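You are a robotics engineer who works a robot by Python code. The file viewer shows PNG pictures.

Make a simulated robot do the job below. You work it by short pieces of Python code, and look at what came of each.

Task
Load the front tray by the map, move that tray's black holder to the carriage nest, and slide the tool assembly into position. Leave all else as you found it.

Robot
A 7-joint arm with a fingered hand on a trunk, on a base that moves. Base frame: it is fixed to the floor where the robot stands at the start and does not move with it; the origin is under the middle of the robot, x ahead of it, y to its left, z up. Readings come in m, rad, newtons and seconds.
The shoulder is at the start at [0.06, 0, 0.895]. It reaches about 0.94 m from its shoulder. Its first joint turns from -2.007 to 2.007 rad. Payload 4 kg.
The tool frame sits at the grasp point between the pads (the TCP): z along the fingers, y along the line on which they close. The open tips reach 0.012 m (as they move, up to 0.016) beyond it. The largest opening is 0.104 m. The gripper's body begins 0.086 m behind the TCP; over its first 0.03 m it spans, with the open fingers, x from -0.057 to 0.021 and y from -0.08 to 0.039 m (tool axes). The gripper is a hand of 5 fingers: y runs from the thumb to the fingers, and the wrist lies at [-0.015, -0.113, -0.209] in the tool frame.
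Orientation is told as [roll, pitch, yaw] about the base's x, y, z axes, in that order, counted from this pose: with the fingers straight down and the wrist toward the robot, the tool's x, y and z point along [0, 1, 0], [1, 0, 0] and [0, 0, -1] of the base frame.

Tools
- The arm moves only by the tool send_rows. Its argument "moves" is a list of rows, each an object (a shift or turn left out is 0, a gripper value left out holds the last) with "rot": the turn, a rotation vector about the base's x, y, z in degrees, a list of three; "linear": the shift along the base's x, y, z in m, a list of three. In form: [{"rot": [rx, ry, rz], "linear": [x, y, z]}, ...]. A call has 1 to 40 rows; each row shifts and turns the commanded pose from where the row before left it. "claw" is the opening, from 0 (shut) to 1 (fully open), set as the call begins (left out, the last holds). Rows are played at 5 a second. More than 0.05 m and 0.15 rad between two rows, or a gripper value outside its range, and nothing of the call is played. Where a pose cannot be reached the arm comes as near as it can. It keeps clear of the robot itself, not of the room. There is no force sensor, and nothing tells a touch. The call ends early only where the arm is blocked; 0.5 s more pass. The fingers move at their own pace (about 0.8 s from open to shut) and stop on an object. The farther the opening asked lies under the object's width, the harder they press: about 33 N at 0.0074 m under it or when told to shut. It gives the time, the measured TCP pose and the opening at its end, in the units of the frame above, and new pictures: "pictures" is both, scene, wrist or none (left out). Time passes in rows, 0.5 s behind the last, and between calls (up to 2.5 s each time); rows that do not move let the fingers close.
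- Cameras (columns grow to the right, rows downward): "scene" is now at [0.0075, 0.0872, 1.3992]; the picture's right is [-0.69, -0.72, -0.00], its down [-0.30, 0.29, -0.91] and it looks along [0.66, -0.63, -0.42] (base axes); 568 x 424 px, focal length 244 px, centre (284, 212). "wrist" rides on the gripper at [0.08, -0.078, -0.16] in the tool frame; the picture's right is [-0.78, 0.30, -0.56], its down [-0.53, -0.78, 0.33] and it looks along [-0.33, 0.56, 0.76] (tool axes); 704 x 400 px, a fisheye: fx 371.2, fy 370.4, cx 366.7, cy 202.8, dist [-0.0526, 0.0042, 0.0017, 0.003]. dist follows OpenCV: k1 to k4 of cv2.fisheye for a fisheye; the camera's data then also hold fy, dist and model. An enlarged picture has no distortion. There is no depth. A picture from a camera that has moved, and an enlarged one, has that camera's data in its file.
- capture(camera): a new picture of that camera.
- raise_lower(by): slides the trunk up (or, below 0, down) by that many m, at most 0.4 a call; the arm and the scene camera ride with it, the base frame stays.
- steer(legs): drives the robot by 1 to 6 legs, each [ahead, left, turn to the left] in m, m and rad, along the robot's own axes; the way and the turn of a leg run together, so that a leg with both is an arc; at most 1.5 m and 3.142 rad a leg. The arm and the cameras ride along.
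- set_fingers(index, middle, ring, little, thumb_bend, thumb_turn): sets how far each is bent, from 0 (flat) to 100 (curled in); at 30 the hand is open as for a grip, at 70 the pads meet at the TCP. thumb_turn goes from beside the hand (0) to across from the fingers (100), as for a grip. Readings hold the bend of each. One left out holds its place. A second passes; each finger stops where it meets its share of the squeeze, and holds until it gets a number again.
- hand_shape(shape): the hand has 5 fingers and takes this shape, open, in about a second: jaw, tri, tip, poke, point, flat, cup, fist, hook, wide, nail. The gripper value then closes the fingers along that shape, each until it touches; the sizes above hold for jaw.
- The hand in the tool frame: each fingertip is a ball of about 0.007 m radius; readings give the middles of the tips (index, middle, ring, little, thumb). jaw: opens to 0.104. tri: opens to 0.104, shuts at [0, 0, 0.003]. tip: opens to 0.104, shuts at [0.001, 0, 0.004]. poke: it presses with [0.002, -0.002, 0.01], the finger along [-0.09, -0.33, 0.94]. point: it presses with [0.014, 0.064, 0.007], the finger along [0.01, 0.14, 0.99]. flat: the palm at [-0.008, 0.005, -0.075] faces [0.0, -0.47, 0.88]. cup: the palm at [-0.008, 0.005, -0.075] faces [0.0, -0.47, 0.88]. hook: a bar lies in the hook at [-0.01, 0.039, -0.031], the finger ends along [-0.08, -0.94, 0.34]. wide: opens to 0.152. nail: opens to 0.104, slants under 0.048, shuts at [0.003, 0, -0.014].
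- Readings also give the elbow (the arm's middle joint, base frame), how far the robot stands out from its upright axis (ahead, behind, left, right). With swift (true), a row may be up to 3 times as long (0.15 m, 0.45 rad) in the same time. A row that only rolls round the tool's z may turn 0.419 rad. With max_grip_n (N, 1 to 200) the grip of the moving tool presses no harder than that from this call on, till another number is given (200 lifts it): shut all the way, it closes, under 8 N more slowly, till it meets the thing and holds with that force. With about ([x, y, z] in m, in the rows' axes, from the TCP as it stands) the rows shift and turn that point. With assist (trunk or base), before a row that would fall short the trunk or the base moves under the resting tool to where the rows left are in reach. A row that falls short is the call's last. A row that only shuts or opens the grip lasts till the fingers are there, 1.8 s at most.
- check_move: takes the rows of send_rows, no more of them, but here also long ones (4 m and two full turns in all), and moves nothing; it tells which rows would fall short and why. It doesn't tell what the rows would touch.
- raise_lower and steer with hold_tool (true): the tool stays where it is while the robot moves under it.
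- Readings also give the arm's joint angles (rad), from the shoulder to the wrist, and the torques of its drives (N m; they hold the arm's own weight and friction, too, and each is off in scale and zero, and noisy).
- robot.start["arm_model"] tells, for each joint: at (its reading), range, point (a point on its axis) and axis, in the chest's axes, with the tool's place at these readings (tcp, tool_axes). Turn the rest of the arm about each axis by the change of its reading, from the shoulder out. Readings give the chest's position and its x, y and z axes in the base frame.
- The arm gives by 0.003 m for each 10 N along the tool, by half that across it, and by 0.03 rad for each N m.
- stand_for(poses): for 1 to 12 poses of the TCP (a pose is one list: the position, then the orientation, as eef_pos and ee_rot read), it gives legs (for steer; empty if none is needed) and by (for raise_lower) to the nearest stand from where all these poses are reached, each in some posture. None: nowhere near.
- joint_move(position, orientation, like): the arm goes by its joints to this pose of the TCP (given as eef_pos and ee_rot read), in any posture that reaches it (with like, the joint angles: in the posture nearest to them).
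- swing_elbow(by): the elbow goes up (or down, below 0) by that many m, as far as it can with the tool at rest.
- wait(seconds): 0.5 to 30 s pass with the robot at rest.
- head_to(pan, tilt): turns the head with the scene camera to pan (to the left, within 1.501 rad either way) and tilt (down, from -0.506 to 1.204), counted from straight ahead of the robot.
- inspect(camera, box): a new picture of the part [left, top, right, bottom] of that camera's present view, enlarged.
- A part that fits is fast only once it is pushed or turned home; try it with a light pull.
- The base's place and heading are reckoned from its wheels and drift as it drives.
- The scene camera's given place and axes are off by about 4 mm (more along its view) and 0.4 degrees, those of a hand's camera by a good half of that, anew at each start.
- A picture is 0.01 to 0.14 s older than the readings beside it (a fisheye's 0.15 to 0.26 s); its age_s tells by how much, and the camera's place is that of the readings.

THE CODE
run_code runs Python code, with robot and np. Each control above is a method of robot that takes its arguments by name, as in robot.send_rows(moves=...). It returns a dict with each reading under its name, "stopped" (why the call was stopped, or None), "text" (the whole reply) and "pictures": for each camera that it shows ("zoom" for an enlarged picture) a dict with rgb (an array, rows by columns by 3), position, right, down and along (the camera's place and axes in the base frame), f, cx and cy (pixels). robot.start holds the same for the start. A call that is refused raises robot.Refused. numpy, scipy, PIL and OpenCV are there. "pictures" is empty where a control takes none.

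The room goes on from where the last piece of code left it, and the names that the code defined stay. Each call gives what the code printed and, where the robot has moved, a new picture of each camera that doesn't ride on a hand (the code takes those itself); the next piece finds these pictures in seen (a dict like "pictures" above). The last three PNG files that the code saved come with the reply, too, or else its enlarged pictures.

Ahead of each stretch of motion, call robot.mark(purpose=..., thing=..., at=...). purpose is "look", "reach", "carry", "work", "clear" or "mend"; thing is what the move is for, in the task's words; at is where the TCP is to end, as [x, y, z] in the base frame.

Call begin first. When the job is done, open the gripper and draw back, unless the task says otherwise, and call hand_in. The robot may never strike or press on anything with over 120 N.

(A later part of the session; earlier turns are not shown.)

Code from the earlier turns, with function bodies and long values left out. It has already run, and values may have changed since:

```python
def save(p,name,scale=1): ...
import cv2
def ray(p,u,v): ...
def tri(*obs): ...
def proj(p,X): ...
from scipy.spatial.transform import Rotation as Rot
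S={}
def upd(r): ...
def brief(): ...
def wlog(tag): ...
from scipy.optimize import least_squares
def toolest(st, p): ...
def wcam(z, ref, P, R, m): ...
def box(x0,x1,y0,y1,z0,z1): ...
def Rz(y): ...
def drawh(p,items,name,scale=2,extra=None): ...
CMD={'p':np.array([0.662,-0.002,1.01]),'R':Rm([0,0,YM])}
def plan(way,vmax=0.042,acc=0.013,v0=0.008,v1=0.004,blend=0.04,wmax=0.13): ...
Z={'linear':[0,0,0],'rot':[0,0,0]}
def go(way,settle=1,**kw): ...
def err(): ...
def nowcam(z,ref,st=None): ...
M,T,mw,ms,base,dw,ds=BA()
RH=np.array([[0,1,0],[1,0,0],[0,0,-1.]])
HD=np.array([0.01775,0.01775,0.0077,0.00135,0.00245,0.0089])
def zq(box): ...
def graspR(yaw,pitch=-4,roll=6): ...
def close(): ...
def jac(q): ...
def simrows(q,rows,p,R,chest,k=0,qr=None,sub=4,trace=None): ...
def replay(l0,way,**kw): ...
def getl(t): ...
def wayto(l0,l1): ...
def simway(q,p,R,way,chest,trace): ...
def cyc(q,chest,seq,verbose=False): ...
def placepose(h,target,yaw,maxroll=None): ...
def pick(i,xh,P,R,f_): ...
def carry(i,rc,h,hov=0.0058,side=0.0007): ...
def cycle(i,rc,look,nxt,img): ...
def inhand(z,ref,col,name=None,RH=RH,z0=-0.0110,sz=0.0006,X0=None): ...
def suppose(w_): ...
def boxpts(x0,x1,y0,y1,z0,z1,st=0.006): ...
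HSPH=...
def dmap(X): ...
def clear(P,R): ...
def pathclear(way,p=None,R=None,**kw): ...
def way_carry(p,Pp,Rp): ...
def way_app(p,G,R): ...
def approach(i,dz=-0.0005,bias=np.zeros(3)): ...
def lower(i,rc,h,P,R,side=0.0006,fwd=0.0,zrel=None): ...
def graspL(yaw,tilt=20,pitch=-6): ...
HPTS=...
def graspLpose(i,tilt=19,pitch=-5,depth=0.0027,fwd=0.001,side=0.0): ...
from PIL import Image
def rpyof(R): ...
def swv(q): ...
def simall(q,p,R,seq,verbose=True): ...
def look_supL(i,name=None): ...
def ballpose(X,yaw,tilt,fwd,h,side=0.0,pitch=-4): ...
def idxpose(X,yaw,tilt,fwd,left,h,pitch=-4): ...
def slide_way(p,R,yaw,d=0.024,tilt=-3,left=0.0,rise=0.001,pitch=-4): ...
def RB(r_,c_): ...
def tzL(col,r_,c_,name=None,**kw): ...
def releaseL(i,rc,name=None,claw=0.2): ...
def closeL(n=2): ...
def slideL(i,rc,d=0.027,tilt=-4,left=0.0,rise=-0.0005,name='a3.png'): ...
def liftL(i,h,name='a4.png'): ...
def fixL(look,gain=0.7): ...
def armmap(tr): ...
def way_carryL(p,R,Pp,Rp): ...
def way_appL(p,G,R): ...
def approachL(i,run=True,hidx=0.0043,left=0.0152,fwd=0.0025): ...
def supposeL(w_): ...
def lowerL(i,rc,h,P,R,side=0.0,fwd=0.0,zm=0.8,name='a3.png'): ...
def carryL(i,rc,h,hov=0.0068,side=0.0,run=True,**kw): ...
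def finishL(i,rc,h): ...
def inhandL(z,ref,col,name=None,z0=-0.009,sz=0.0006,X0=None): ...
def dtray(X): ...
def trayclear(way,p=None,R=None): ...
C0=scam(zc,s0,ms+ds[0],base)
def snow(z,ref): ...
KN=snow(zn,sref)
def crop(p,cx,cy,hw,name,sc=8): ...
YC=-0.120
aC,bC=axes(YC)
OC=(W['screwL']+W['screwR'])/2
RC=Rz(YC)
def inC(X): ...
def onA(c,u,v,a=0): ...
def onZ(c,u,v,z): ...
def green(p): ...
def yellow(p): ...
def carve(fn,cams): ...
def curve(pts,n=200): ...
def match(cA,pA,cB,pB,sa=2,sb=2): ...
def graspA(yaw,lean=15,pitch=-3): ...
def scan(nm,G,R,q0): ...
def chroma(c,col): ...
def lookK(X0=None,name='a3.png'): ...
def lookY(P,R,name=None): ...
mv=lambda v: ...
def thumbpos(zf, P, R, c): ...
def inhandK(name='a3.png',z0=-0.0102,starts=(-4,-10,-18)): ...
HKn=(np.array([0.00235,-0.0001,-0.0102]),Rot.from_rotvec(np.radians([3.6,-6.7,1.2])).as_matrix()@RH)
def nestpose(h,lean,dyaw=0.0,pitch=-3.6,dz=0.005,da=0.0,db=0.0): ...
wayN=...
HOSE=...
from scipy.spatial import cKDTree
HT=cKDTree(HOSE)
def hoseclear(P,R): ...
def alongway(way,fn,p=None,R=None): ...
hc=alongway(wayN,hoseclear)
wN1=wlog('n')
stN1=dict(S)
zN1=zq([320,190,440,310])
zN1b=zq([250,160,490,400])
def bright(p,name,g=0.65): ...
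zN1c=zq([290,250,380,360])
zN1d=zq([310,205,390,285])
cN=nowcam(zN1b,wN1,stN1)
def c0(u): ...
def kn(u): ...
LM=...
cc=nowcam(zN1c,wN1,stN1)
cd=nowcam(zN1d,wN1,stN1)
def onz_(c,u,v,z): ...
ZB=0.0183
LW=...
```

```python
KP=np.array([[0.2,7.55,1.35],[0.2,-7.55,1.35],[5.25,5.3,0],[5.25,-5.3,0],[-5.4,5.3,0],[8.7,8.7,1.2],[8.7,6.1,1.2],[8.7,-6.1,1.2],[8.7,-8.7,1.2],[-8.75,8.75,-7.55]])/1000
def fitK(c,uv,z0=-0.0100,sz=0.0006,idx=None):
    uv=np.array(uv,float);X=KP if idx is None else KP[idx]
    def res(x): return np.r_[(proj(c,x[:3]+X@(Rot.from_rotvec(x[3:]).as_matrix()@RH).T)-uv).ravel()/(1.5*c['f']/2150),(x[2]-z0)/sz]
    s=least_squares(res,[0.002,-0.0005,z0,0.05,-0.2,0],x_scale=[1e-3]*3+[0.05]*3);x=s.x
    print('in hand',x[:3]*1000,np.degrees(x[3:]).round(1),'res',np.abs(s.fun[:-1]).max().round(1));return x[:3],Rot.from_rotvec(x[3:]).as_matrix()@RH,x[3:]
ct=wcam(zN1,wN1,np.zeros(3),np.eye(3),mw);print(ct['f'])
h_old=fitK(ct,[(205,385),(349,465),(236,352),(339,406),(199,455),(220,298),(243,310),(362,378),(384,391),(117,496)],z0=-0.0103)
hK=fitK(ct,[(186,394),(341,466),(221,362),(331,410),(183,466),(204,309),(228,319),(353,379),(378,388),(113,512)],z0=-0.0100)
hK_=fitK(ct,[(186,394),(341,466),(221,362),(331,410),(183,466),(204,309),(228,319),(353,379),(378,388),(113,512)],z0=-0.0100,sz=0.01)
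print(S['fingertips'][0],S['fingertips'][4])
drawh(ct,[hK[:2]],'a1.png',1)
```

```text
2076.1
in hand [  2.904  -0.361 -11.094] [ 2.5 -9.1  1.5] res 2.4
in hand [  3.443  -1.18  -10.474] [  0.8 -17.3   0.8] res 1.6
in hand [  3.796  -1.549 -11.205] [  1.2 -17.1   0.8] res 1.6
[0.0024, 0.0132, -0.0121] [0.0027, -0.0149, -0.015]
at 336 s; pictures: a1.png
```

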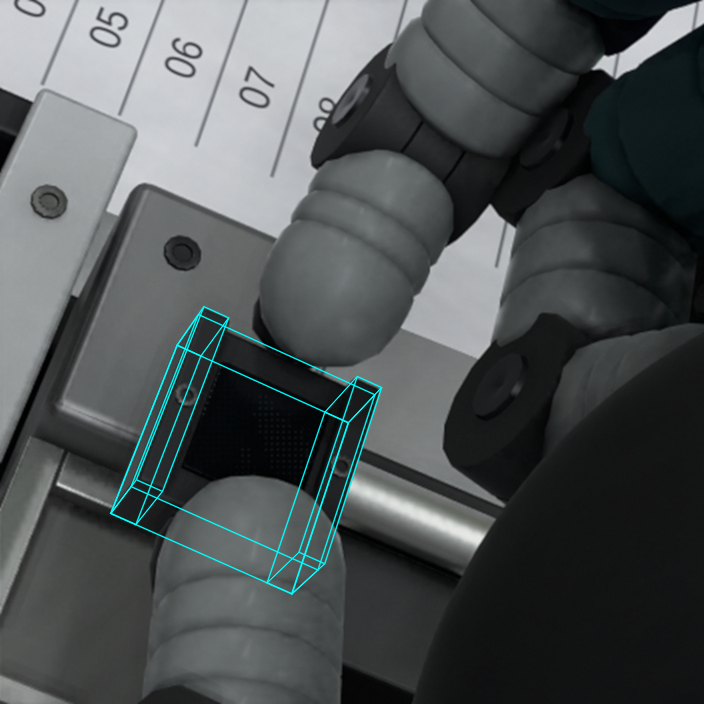

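```python
Rold=(graspR(T[3],-2.75,5.85).T@Rz(T[3]-np.radians(1.0)));Xold=np.array([2.392,-0.234,-10.349])/1000
print(np.degrees(Rot.from_matrix(Rold@RH.T).as_rotvec()))
uvo=[(206,385),(350,466),(236,352),(339,406),(199,455),(221,298),(244,310),(363,378),(385,392),(117,496)]
KP2=[]
for u,Xm in zip(uvo,KP):
    o,d=ray(ct,*u);o=(o-Xold)@Rold;d=d@Rold;KP2.append(o+d*(Xm[2]-o[2])/d[2])
KP=np.array(KP2);print(KP*1000)
uvn=[(186,394),(341,466),(221,362),(331,410),(183,466),(204,309),(228,319),(353,379),(378,388),(113,512)]
hK_=fitK(ct,uvn,z0=-0.0100,sz=0.01);hK=fitK(ct,uvn,z0=-0.0098,sz=0.0004)
# nest model in the base frame, tied to this wrist view
NEST=OC+0.0152*aC+0.0019*bC+[0,0,0.0077];ZRIM=0.0035;ZBLK=0.0106
P,R=toolest(stN1,wN1)
def relN(h,P,R):
    bot=P+R@(h[0]+h[1]@np.array([0,0,-HD[2]]));E=np.degrees(Rot.from_matrix(Rz(YC).T@R@h[1]@Rz(np.pi/2)).as_rotvec())
    return ((bot-NEST)@RC*1000).round(2),E.round(1)
print(relN(hK,P,R),(P-CMD['p'])*1000)
```

```text
[ 2.697 -5.873  1.139]
[[ 0.31   7.633  1.35 ]
 [ 0.437 -7.76   1.35 ]
 [ 5.506  5.577  0.   ]
 [ 6.023 -5.557  0.   ]
 [-5.24   5.552  0.   ]
 [ 8.851  9.099  1.2  ]
 [ 8.985  6.653  1.2  ]
 [ 9.147 -6.464  1.2  ]
 [ 9.044 -8.981  1.2  ]
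 [-8.7    8.744 -7.55 ]]
in hand [ 2.124 -0.154 -8.006] [  1.1 -14.6   0.4] res 1.9
in hand [ 2.808 -0.876 -9.431] [  1.8 -13.9   0.3] res 2.0
(array([-1.74, -2.49, 39.  ]), array([-1.7, -4.9,  0.2])) [ 0.546 -3.166  3.072]
at 336 s; pictures: none, as the robot has not moved
```

```python
def ortho(c,X,hw,res=0.00005):
    t=np.arange(-hw,hw+1e-9,res);A,B=np.meshgrid(t,t,indexing='ij');Q=X+A[...,None]*aC+B[...,None]*bC
    uv=proj(c,Q.reshape(-1,3)).reshape(*A.shape,2).astype(np.float32)
    return cv2.remap(np.log(c['rgb'].astype(np.float32).mean(2)+10),uv[...,0],uv[...,1],cv2.INTER_LINEAR,borderMode=cv2.BORDER_REPLICATE)
LREF={k:ortho(cd if k in('Rb','barR') else cc,X,0.0032) for k,X in LW.items()}
def nestlook(name='a3.png',keys=('Lb','Lf','Rb','barL','barR')):
    w_=wlog('n');P,R=toolest(S,w_);obs=[]
    for k in keys:
        u=proj(wcam(w_,w_,P,R,mw),LW[k]);z=zq([int(u[0])-40,int(u[1])-40,int(u[0])+40,min(400,int(u[1])+40)]);c=wcam(z,w_,P,R,mw)
        m=cv2.matchTemplate(ortho(c,LW[k],0.0072),LREF[k],cv2.TM_CCOEFF_NORMED);i,j=np.unravel_index(m.argmax(),m.shape)
        if m.max()>0.72: obs.append((k,z,proj(c,LW[k]+(i-80)*5e-5*aC+(j-80)*5e-5*bC),round(float(m.max()),2)))
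    sg=np.r_[[0.0015]*3,[0.002]*3]
    def res(d):
        Rr=Rot.from_rotvec(d[3:]).as_matrix()@R
        return np.concatenate([(proj(wcam(z,w_,P+d[:3],Rr,mw),LW[k])-u)*0.2/z['f'] for k,z,u,_ in obs])
    s=least_squares(lambda d:np.r_[res(d)/0.0001,d/sg],np.zeros(6),x_scale=sg);d=s.x
    P,R=P+d[:3],Rot.from_rotvec(d[3:]).as_matrix()@R
    print('marks',[(o[0],o[3]) for o in obs],'res',np.abs(res(d)).max().round(5),'true-cmd',(P-CMD['p'])*1000,'true-read',(P-S['eef_pos'])*1000)
    zf=zq([320,190,440,310]);bright(zf,'a2.png');return P,R,w_,zf
def drawN(P,R,h,w_,zf,name='a3.png'):
    z=dict(zf);z['rgb']=np.clip((zf['rgb']/255.)**0.65*255,0,255).astype('uint8')
    drawh(wcam(z,w_,P,R,mw),[(P+R@h[0],R@h[1])],name,1,extra=[NEST+box(-0.0105,0.0105,-0.0105,0.0105,0,ZRIM)@RC.T])
hK=(np.array([0.0027,-0.0008,-0.0092]),Rot.from_rotvec(np.radians([1.7,-14,0.3])).as_matrix()@RH)
BN=np.array([0.0005,-0.0018,0.0025])
PN,RN=nestpose(hK,25,dyaw=1.0,pitch=-3.3,dz=0.0105)
print('thumb IP outer face',inC(PN+RN@np.array([0.009,-0.0376,-0.0232])),'holder',relN(hK,PN,RN))
r=go([(PN-BN+[0,0,0.012]-0.001*aC,RN,0.006),(PN-BN,RN)],settle=3,v0=0.006,v1=0.002,acc=0.004,vmax=0.02);print(r['finger_gap'],r['fingertips'][0],r['fingertips'][4],err(),r['joint torques'])
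P,R,w_,zf=nestlook();print(relN(hK,P,R));drawN(P,R,hK,w_,zf);bright(zq([270,200,470,400]),'a4.png')
```

```text
thumb IP outer face [12.9 39.7 39. ] holder (array([ 0. ,  0. , 10.5]), array([ -1.5, -11. ,   1.4]))
0.0111 [0.0024, 0.0132, -0.0121] [0.0027, -0.0149, -0.015] (array([0.001, 0.   , 0.002]), array([0.005, 0.003, 0.004])) [0.8, -24.44, -1.43, -10.1, -0.93, -0.32, -0.06]
marks [('Lb', 0.98), ('Rb', 0.98), ('barL', 0.99), ('barR', 0.99)] res 0.00122 true-cmd [ 1.211 -0.683  2.424] true-read [ 0.37  -0.721  0.441]
(array([ 0.57,  1.19, 10.43]), array([ -1.2, -10.8,   1.6]))
at 338 s; pictures: scene, a2.png, a3.png, a4.png
```

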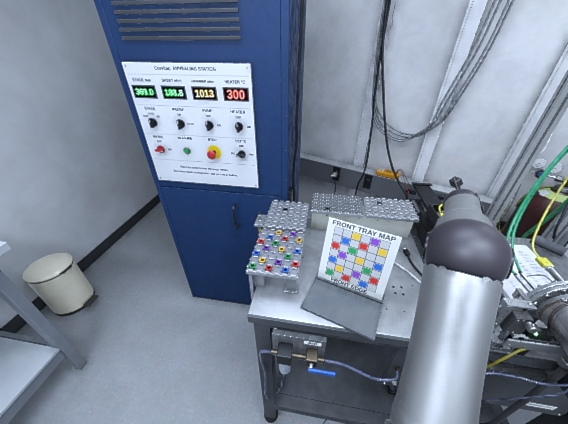

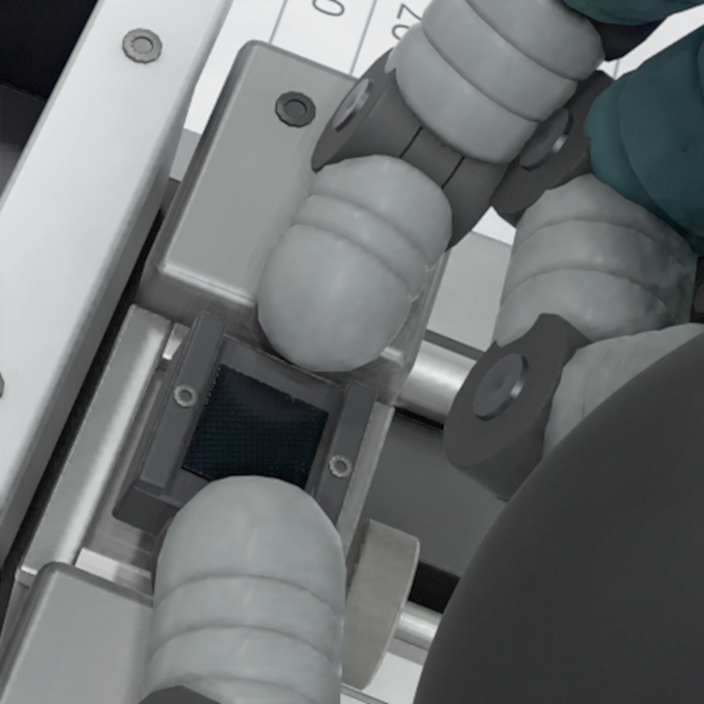

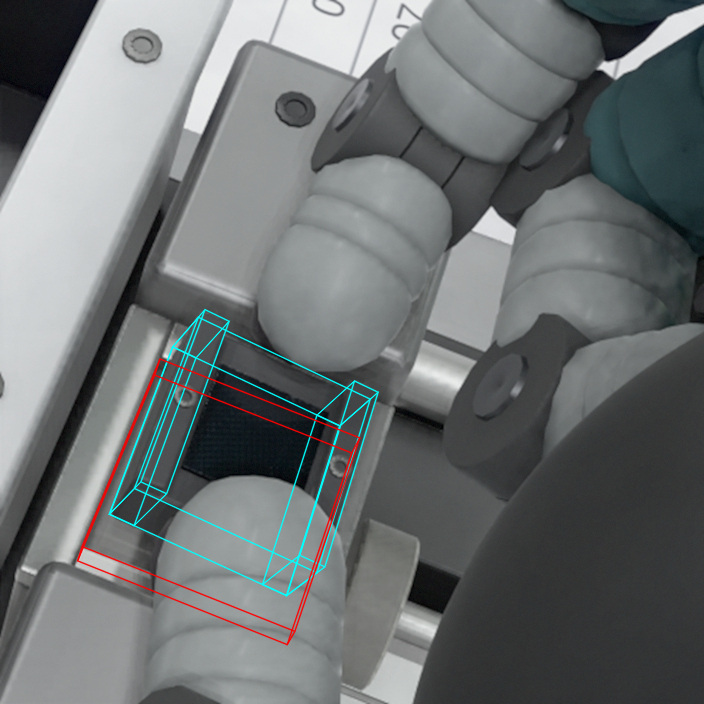

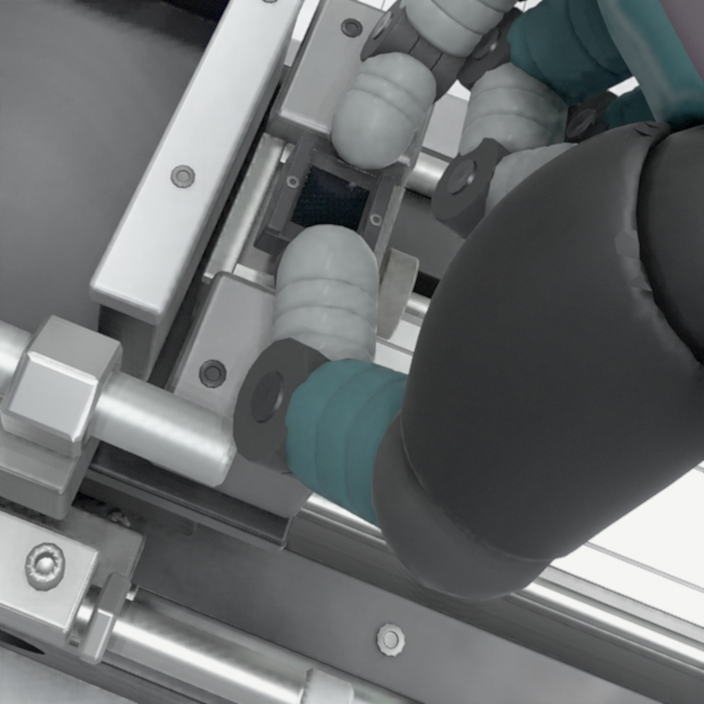

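```python
wN2,stN2,zN2,zN2b=w_,dict(S),zf,zq([270,200,470,400])
P1,R1=toolest(stN1,wN1);P2,R2=toolest(stN2,wN2)
OB={'Lb':((zN1c,220,530),(zN2b,212,373)),'Rb':((zN1d,360,272),(zN2,295,109)),'barL':((zN1c,176,192),(zN2b,182,176)),'barR':((zN1d,191,206),(zN2,142,46)),
    'inR':((zN1c,330,148),(zN2,160,358)),'inL':((zN1c,256,330),(zN2,83,547)),'outR':((zN1c,303,97),(zN2,133,304)),'outL':((zN1c,199,355),(zN2,16,572))}
keys=list(OB);X0=np.array([LW[k] if k in LW else onz_(cc,*OB[k][0][1:],0.0112) for k in keys])
KNO={'Lb':(295,460),'Rb':(1055,533),'barL':(521,309),'barR':(948,350),'inR':(706,538)}
def res(x):
    X=X0+x[9:].reshape(-1,3);Rr=Rot.from_rotvec(x[3:6]).as_matrix()@R2;out=[]
    for k,Xk in zip(keys,X):
        (za,u,v),(zb,u2,v2)=OB[k];sg=0.00008 if k in LW else 0.0002
        out+=list((proj(wcam(za,wN1,P1,R1,mw),Xk)-(u,v))*0.22/za['f']/sg)+list((proj(wcam(zb,wN2,P2+x[:3],Rr,mw),Xk)-(u2,v2))*0.2/zb['f']/sg)
        if k in KNO:
            c=dict(KN);c['position']=KN['position']+x[6:9];out+=list((proj(c,Xk)-np.array(KNO[k])/2+0.25)*0.98/KN['f']/(0.00025 if k in LW else 0.0006))
    return np.r_[out,x[:3]/0.0012,x[3:6]/0.002,x[6:9]/0.0015]
s=least_squares(res,np.zeros(9+3*len(keys)),x_scale=1e-3);print(s.x[:9]*1000,np.abs(s.fun).max(),np.sqrt((s.fun**2).mean()))
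XB_=dict(zip(keys,X0+s.x[9:].reshape(-1,3)))
for k in keys: print(k,inC(XB_[k]))
Pb,Rb=P2+s.x[:3],Rot.from_rotvec(s.x[3:6]).as_matrix()@R2;print((Pb-P)*1000)
cb=wcam(zN2,wN2,Pb,Rb,mw);zr=((XB_['inR']+XB_['inL'])/2-OC)[2]
print('front rim',[inC(onz_(cb,*u,zr)) for u in ((394,406),(373,402),(358,520),(343,510))],'block front',[inC(onz_(cb,*u,0.018)) for u in ((408,362),(440,262))])
```

```text
[ 0.107 -0.868  0.589  0.262  0.092  1.645  0.889  1.173  0.191] 1.133513217799465 0.3819523966733449
Lb [22.3 33.4 18. ]
Rb [ 22.3 -37.8  18. ]
barL [38.5  9.3 28.1]
barR [ 38.4 -30.9  28. ]
inR [25.5 -9.  10.7]
inL [25.5 12.  10.1]
outR [ 30.2 -12.9  11.5]
outL [30.  17.6 12.7]
[-0.109 -0.049 -0.079]
front rim [array([  2.3, -13.8,  10.4]), array([  4.4, -13.3,  10.4]), array([ 2.2, -0.8, 10.4]), array([ 3.8, -1.1, 10.4])] block front [array([  3. , -14.5,  18. ]), array([  3.1, -26.7,  18. ])]
at 338 s; pictures: 952_zoom.png
```

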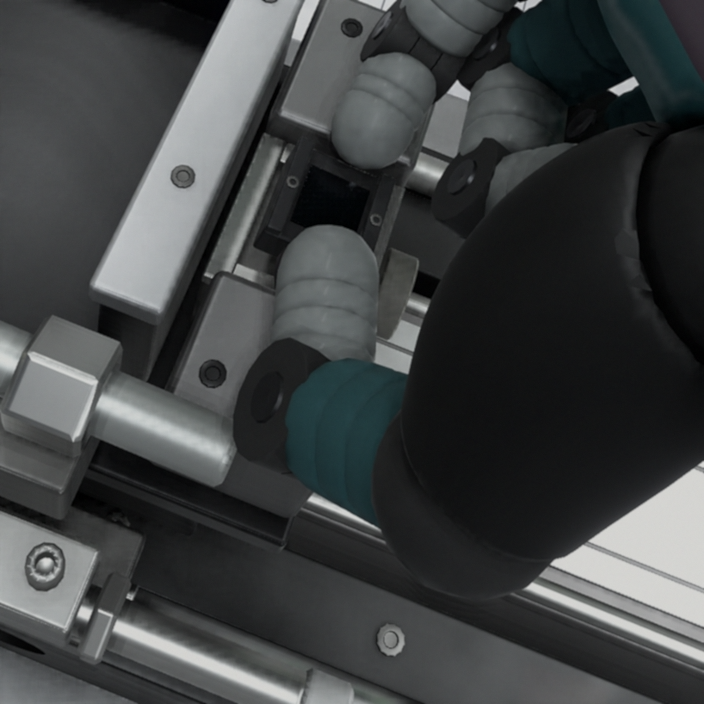

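```python
for k in ('Lb','Rb','barL','barR'): LW[k]=XB_[k]
LREF={k:ortho(wcam(zN2 if k in('Rb','barR') else zN2b,wN2,Pb,Rb,mw),LW[k],0.0030) for k in ('Lb','Rb','barL','barR')}
NEST=OC+0.0150*aC+0.00165*bC+[0,0,0.0074]
def nestlook(keys=('Lb','Rb','barL','barR')):
    w_=wlog('n');P,R=toolest(S,w_);obs=[];R=Rot.from_matrix([R,CMD['R']]).mean().as_matrix()
    for k in keys:
        u=proj(wcam(w_,w_,P,R,mw),LW[k]);z=zq([int(u[0])-40,int(u[1])-40,int(u[0])+40,min(400,int(u[1])+40)]);c=wcam(z,w_,P,R,mw)
        m=cv2.matchTemplate(ortho(c,LW[k],0.0070),LREF[k],cv2.TM_CCOEFF_NORMED);i,j=np.unravel_index(m.argmax(),m.shape);n=(m.shape[0]-1)/2
        if m.max()>0.72: obs.append((k,z,proj(c,LW[k]+(i-n)*5e-5*aC+(j-n)*5e-5*bC),round(float(m.max()),2)))
    sg=np.r_[[0.0015]*3,[0.003]*3]
    def res(d):
        Rr=Rot.from_rotvec(d[3:]).as_matrix()@R
        return np.concatenate([(proj(wcam(z,w_,P+d[:3],Rr,mw),LW[k])-u)*0.2/z['f'] for k,z,u,_ in obs])
    s=least_squares(lambda d:np.r_[res(d)/0.0001,d/sg],np.zeros(6),x_scale=sg,loss='soft_l1');d=s.x
    P,R=P+d[:3],Rot.from_rotvec(d[3:]).as_matrix()@R
    print('marks',[(o[0],o[3]) for o in obs],'res',(res(d)*1000).round(2),'true-cmd',(P-CMD['p'])*1000,'true-read',(P-S['eef_pos'])*1000)
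    zf=zq([320,190,440,310]);bright(zf,'a2.png');return P,R,w_,zf
uv2=[(184,395),(340,466),(220,364),(330,412),(182,467),(203,311),(227,321),(352,381),(377,390),(113,514)]
h2=fitK(ct,uv2,z0=-0.0094,sz=0.0004);print(relN(h2,Pb,Rb));hK=(0.5*(h2[0]+hK[0]),h2[1])
o,E=relN(hK,Pb,Rb);print(o,E)
d=(-o[0]*0.85*aC-o[1]*0.8*bC)/1000;p=CMD['p'].copy();R3=Rz(np.radians(-0.7))@CMD['R']
r=go([(p+d+[0,0,-0.001],R3,0.0005),(p+d+[0,0,(5.9-o[2])/1000],R3)],settle=3,v0=0.002,v1=0.001,acc=0.001);print(r['finger_gap'],r['fingertips'][0],r['fingertips'][4],err(),r['joint torques'])
P,R,w_,zf=nestlook();print(relN(hK,P,R));drawN(P,R,hK,w_,zf);bright(zq([270,200,470,400]),'a4.png')
```

```text
in hand [ 2.646 -0.799 -8.991] [  2.8 -15.1   0.9] res 1.8
(array([ 0.56,  1.51, 10.41]), array([-0. , -9.7,  1.3]))
[ 0.54  1.51 10.52] [-0.  -9.7  1.3]
0.0111 [0.0024, 0.0132, -0.0121] [0.0027, -0.0149, -0.015] (array([ 0.   , -0.   ,  0.003]), array([ 0.005, -0.003, -0.001])) [0.5, -23.08, -1.85, -8.91, -0.88, -0.2, -0.1]
marks [('Lb', 0.96), ('Rb', 0.99), ('barL', 0.97), ('barR', 0.99)] res [0.4  2.06 0.38 1.38 0.33 1.75 0.36 1.44] true-cmd [ 1.248 -1.534  2.572] true-read [ 0.907 -1.516 -0.031]
(array([ 0.34, -0.47,  6.12]), array([ -0.2, -10. ,   0.3]))
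at 339 s; pictures: scene, a2.png, a3.png, a4.png
```

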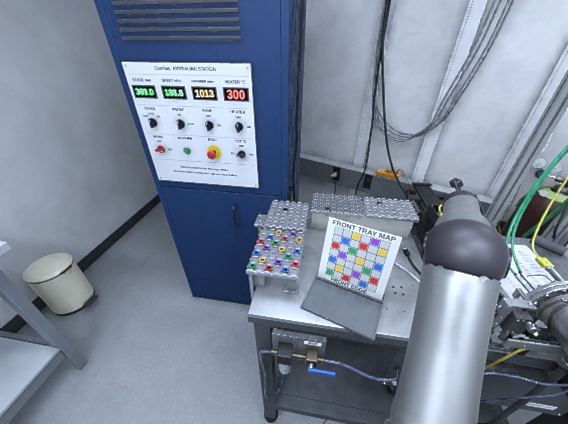

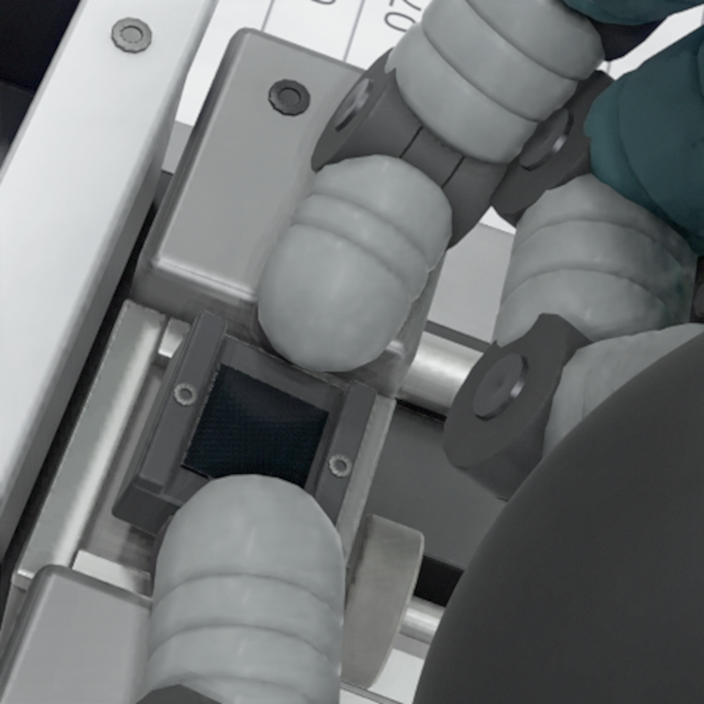

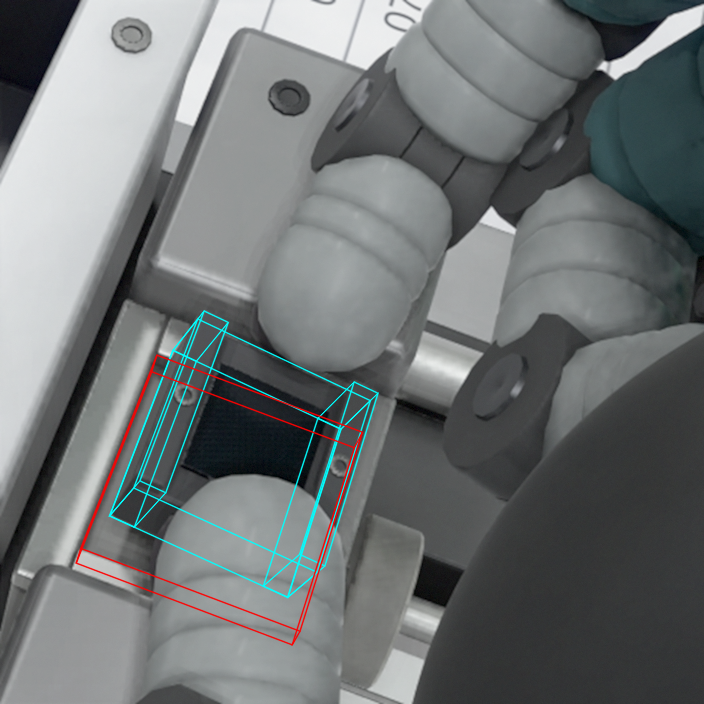

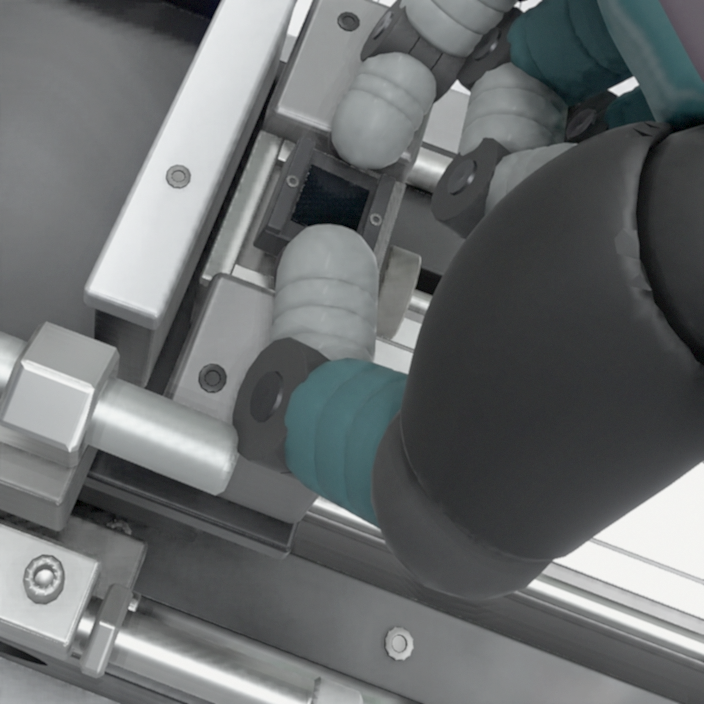

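```python
p=CMD['p'].copy()
r=go([(p+0.0004*bC-0.0002*aC+[0,0,-0.0012],None)],settle=3);print(r['finger_gap'],r['fingertips'][0],r['fingertips'][4],err(),r['joint torques'])
P,R,w_,zf=nestlook();print(relN(hK,P,R));drawN(P,R,hK,w_,zf)
```

```text
0.0123 [0.003, 0.0141, -0.0132] [0.0027, -0.0149, -0.015] (array([ 0.   , -0.   ,  0.004]), array([ 0.005, -0.004, -0.001])) [-0.04, -21.67, -0.8, -8.04, -0.66, -0.15, -0.17]
marks [('Lb', 0.97), ('Rb', 0.99), ('barL', 0.97), ('barR', 1.0)] res [0.27 2.21 0.27 1.51 0.21 1.89 0.21 1.58] true-cmd [ 1.213 -1.644  3.568] true-read [ 0.821 -1.606  0.065]
(array([ 0.11, -0.18,  5.92]), array([ -0.2, -10. ,   0.3]))
at 340 s; pictures: scene, a2.png, a3.png
```

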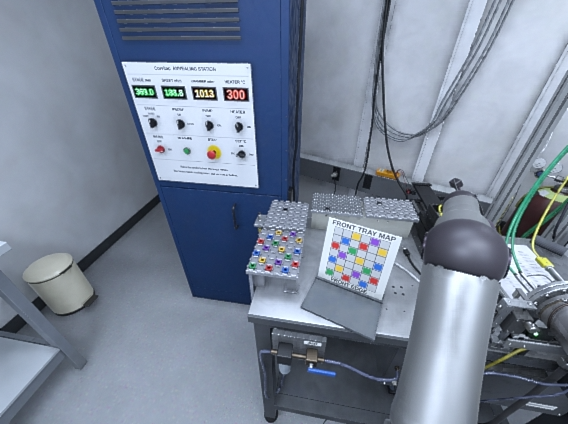

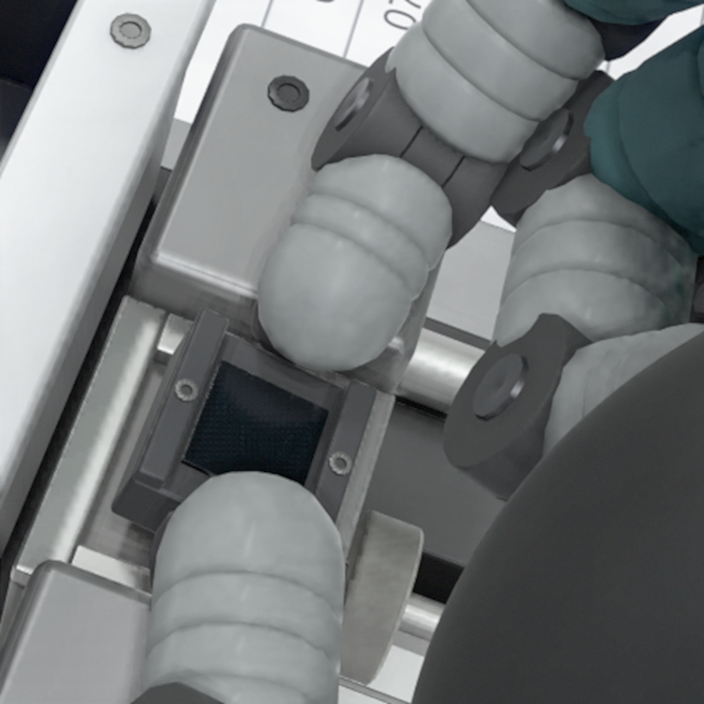

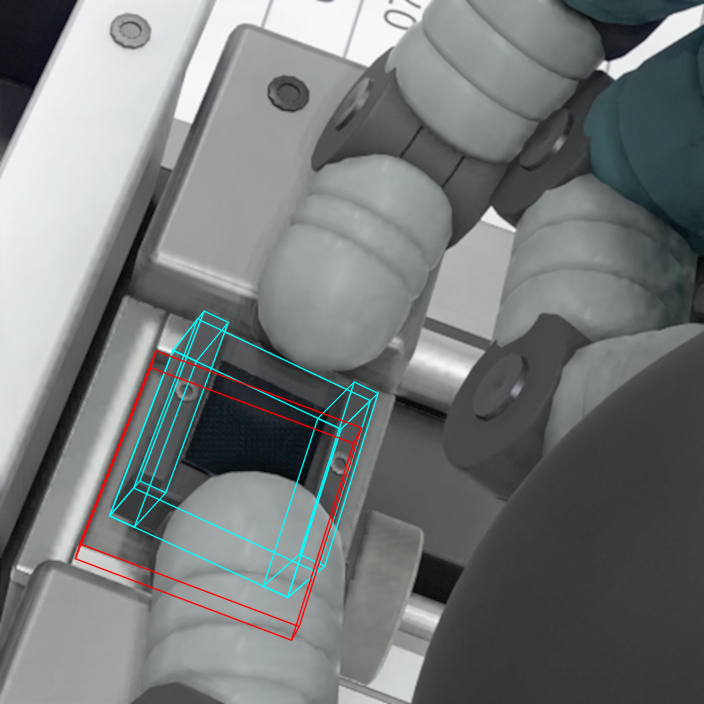

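```python
r=upd(robot.send_rows(moves=[mv([0,0,0.0008])],max_grip_n=2));CMD['p']=CMD['p']+[0,0,0.0008];print(r['finger_gap'],r['joint torques'])
robot.mark(purpose='clear',thing='black holder',at=(CMD['p']+[0,0,0.04]).tolist())
r=upd(robot.send_rows(moves=[Z,Z],claw=0.19));print(r['finger_gap'],r['fingertips'][0],r['fingertips'][4])
P,R,w_,zf=nestlook();cN=wcam(zf,w_,P,R,mw);z=dict(cN);z['rgb']=np.clip((zf['rgb']/255.)**0.65*255,0,255).astype('uint8')
drawh(z,[(NEST+[0,0,HD[2]],Rz(YC-np.pi/2))],'a3.png',1,extra=[NEST+box(-0.0105,0.0105,-0.0105,0.0105,0,ZRIM)@RC.T])
```

```text
0.0124 [-0.46, -22.58, -1.37, -8.07, -0.85, -0.12, -0.11]
0.0193 [0.0029, 0.0158, -0.0127] [0.0031, -0.0168, -0.0154]
marks [('Lb', 0.97), ('Rb', 0.99), ('barL', 0.97), ('barR', 0.99)] res [-0.54  1.25 -0.42  0.89 -0.58  1.05 -0.47  0.9 ] true-cmd [ 0.743 -2.364  2.289] true-read [-0.449 -1.325  0.586]
at 342 s; pictures: scene, a2.png, a3.png
```

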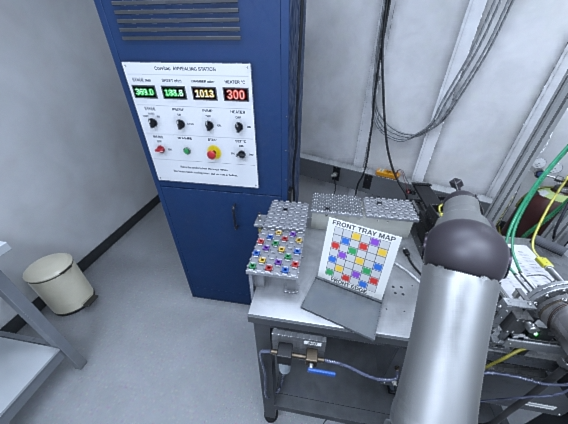

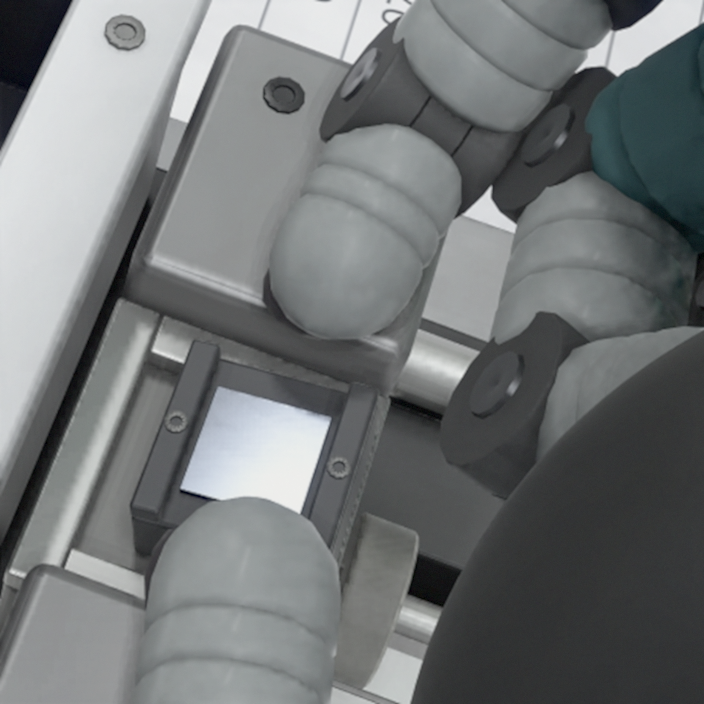

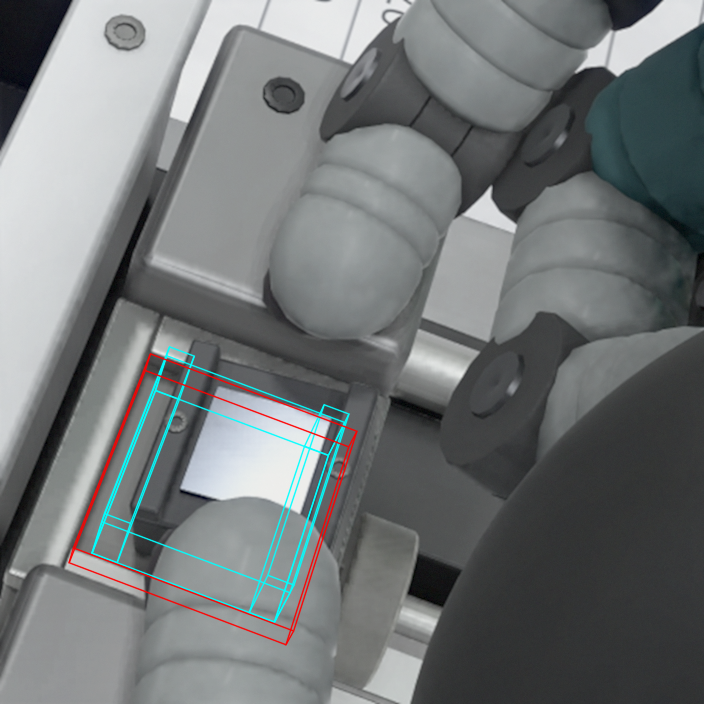

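```python
def fitKN(c,uv,idx=None,sz=0.001,z0=0.0095):
    uv=np.array(uv,float);X=KP if idx is None else KP[idx];R0_=Rz(YC-np.pi/2)
    def pose(x): return NEST+RC@x[:3],RC@Rot.from_rotvec(x[3:]).as_matrix()@Rz(-np.pi/2)
    def res(x):
        p_,R_=pose(x);return np.r_[(proj(c,p_+X@R_.T)-uv).ravel()/(1.5*c['f']/2150),(x[2]-z0)/sz]
    s=least_squares(res,[0,0,z0,0,0,0],x_scale=[1e-3]*3+[0.05]*3);x=s.x;p_,R_=pose(x)
    cor=(p_+np.array([[sx*0.008875,sy*0.008875,-HD[2]] for sx in(1,-1) for sy in(1,-1)])@R_.T-NEST)@RC*1000
    print('top',(x[:3]*1000).round(1),np.degrees(x[3:]).round(1),'res',np.abs(s.fun[:-1]).max().round(1),'bottom corners',cor.round(1).tolist());return p_,R_
uv3=[(176,422),(338,467),(218,386),(331,417),(181,490),(193,342),(219,347),(351,382),(378,389),(136,553)]
for sz in (0.001,0.01): pk=fitKN(cN,uv3,sz=sz)
drawh(z,[pk],'a3.png',1,extra=[NEST+box(-0.0105,0.0105,-0.0105,0.0105,0,ZRIM)@RC.T])
bright(zq([325,240,395,310]),'a2.png')
```

```text
top [-2.  -1.5  9.1] [-0.6 12.2 -0.6] res 1.7 bottom corners [[5.0, -10.5, -0.2], [-12.4, -10.3, 3.6], [5.1, 7.2, -0.4], [-12.2, 7.4, 3.4]]
top [-2.  -1.6  8.9] [-0.6 12.1 -0.6] res 1.8 bottom corners [[5.0, -10.7, -0.4], [-12.4, -10.5, 3.3], [5.1, 7.1, -0.6], [-12.2, 7.3, 3.1]]
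at 342 s; pictures: a3.png, a2.png
```

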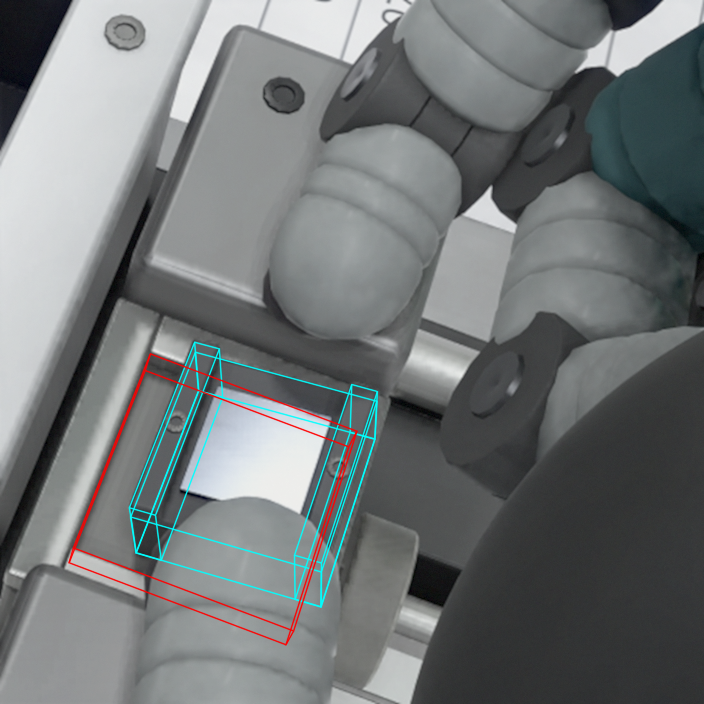

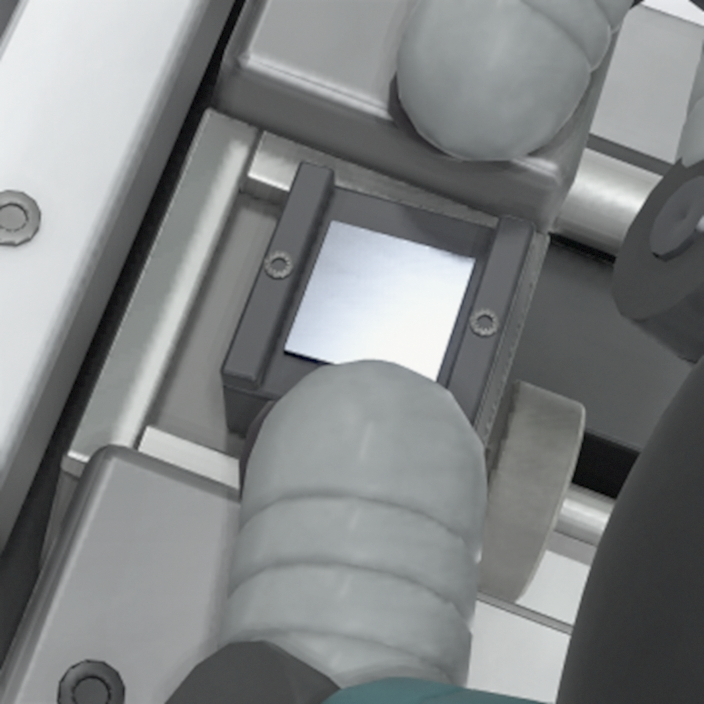

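```python
robot.mark(purpose='mend',thing='black holder',at=(NEST-0.015*aC+[0,0,0.009]).tolist())
p=CMD['p'].copy();RP=graspA(YC,14,-6);P1=NEST-0.019*aC-0.001*bC+[0,0,0.043];print(hoseclear(P1,RP))
r=go([(p+[0,0,0.018],None,0.008),(P1,RP)],settle=0,v0=0.005,v1=0.004,acc=0.005)
r=upd(robot.hand_shape(shape='poke'));print(r['fingertips'],r['bend'],err())
P,R,w_,zf=nestlook();save(w_,'a1.png',2);bright(zq([280,200,480,400]),'a4.png')
```

```text
0.016657911592166338
[[0.0019, 0.0046, 0.004], [-0.0091, -0.0035, -0.0421], [-0.0244, -0.0073, -0.0495], [-0.0378, -0.0093, -0.055], [0.0122, 0.0005, -0.0378]] [68.0, 90.0, 91.0, 92.0, 100.0, 91.0] (array([-0.   , -0.002,  0.003]), array([0.001, 0.001, 0.002]))
marks [('Lb', 0.97), ('Rb', 0.98), ('barL', 0.97), ('barR', 0.99)] res [-1.37  2.53 -0.94  1.66 -1.38  2.15 -1.12  1.69] true-cmd [-0.783 -4.483  3.117] true-read [-0.391 -2.332 -0.004]
at 346 s; pictures: scene, a2.png, a1.png, a4.png
```

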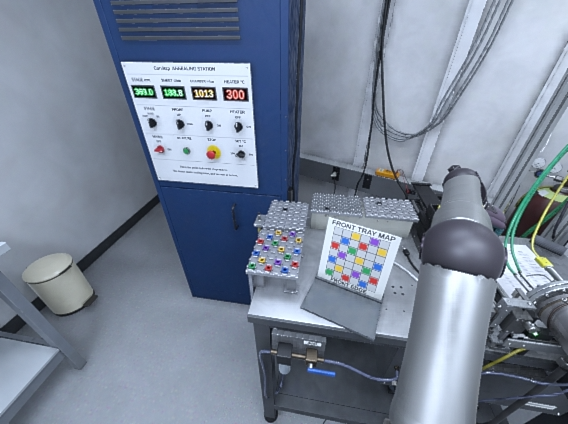

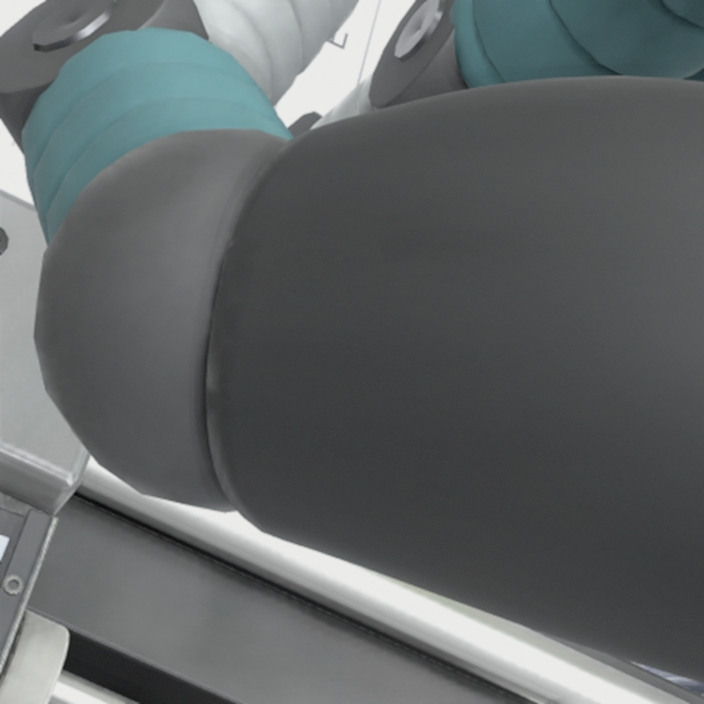

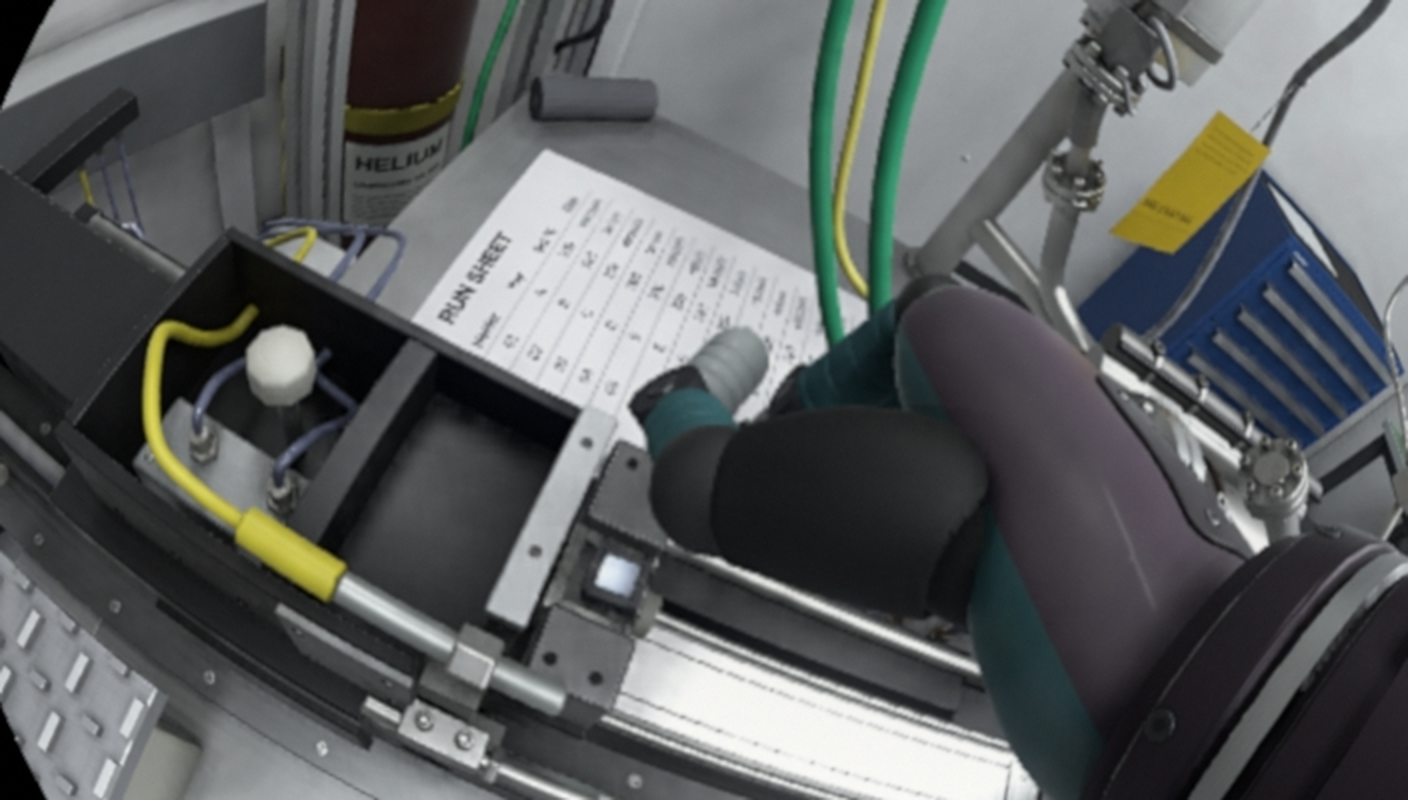

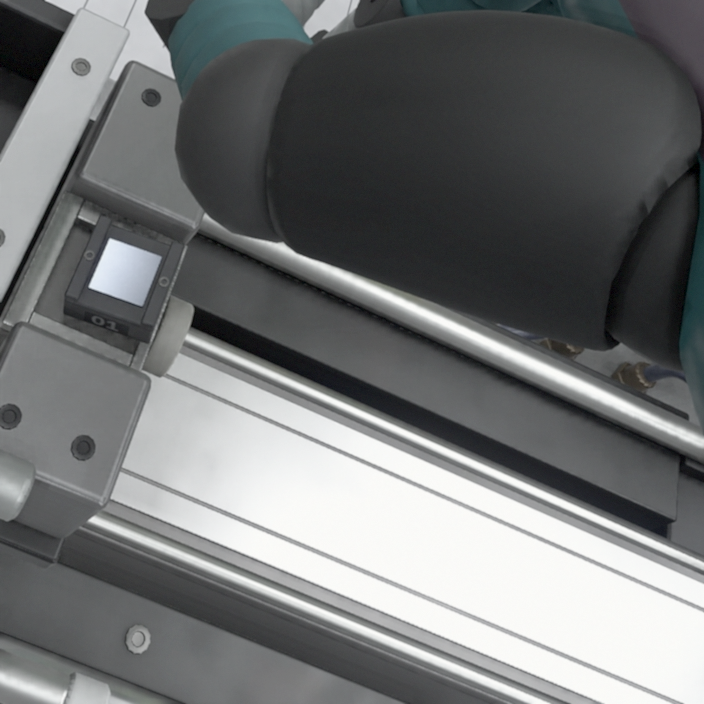

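```python
XP=np.array([0.002,0.0042,0.0037])
def pokepose(a,b,z,R): return NEST+RC@np.array([a,b,z])/1000-R@XP
BP=np.array([0.0002,-0.0026,0.0026])
Ps=pokepose(-21.5,-1.0,11.5,RP)-BP
r=go([(Ps+[0,0,0.012],RP,0.005),(Ps,RP)],settle=3,v0=0.005,v1=0.002,acc=0.004);print(r['fingertips'][0],r['joint torques'],err())
P,R,w_,zf=nestlook();print('ball',((P+R@XP-NEST)@RC*1000).round(1));bright(zq([290,220,400,330]),'a4.png')
```

```text
[0.0015, -0.0003, 0.0027] [0.01, -24.67, -1.67, -9.7, -1.24, -0.18, 0.01] (array([ 0.001, -0.   ,  0.001]), array([0.001, 0.001, 0.003]))
marks [('Lb', 0.96), ('Rb', 0.98), ('barL', 0.97), ('barR', 0.99)] res [-0.06  1.02  0.03  0.81 -0.06  0.91 -0.04  0.85] true-cmd [ 1.331 -0.914  1.514] true-read [ 0.165 -0.655  0.542]
ball [-20.6   0.8  10.4]
at 348 s; pictures: scene, a2.png, a4.png
```

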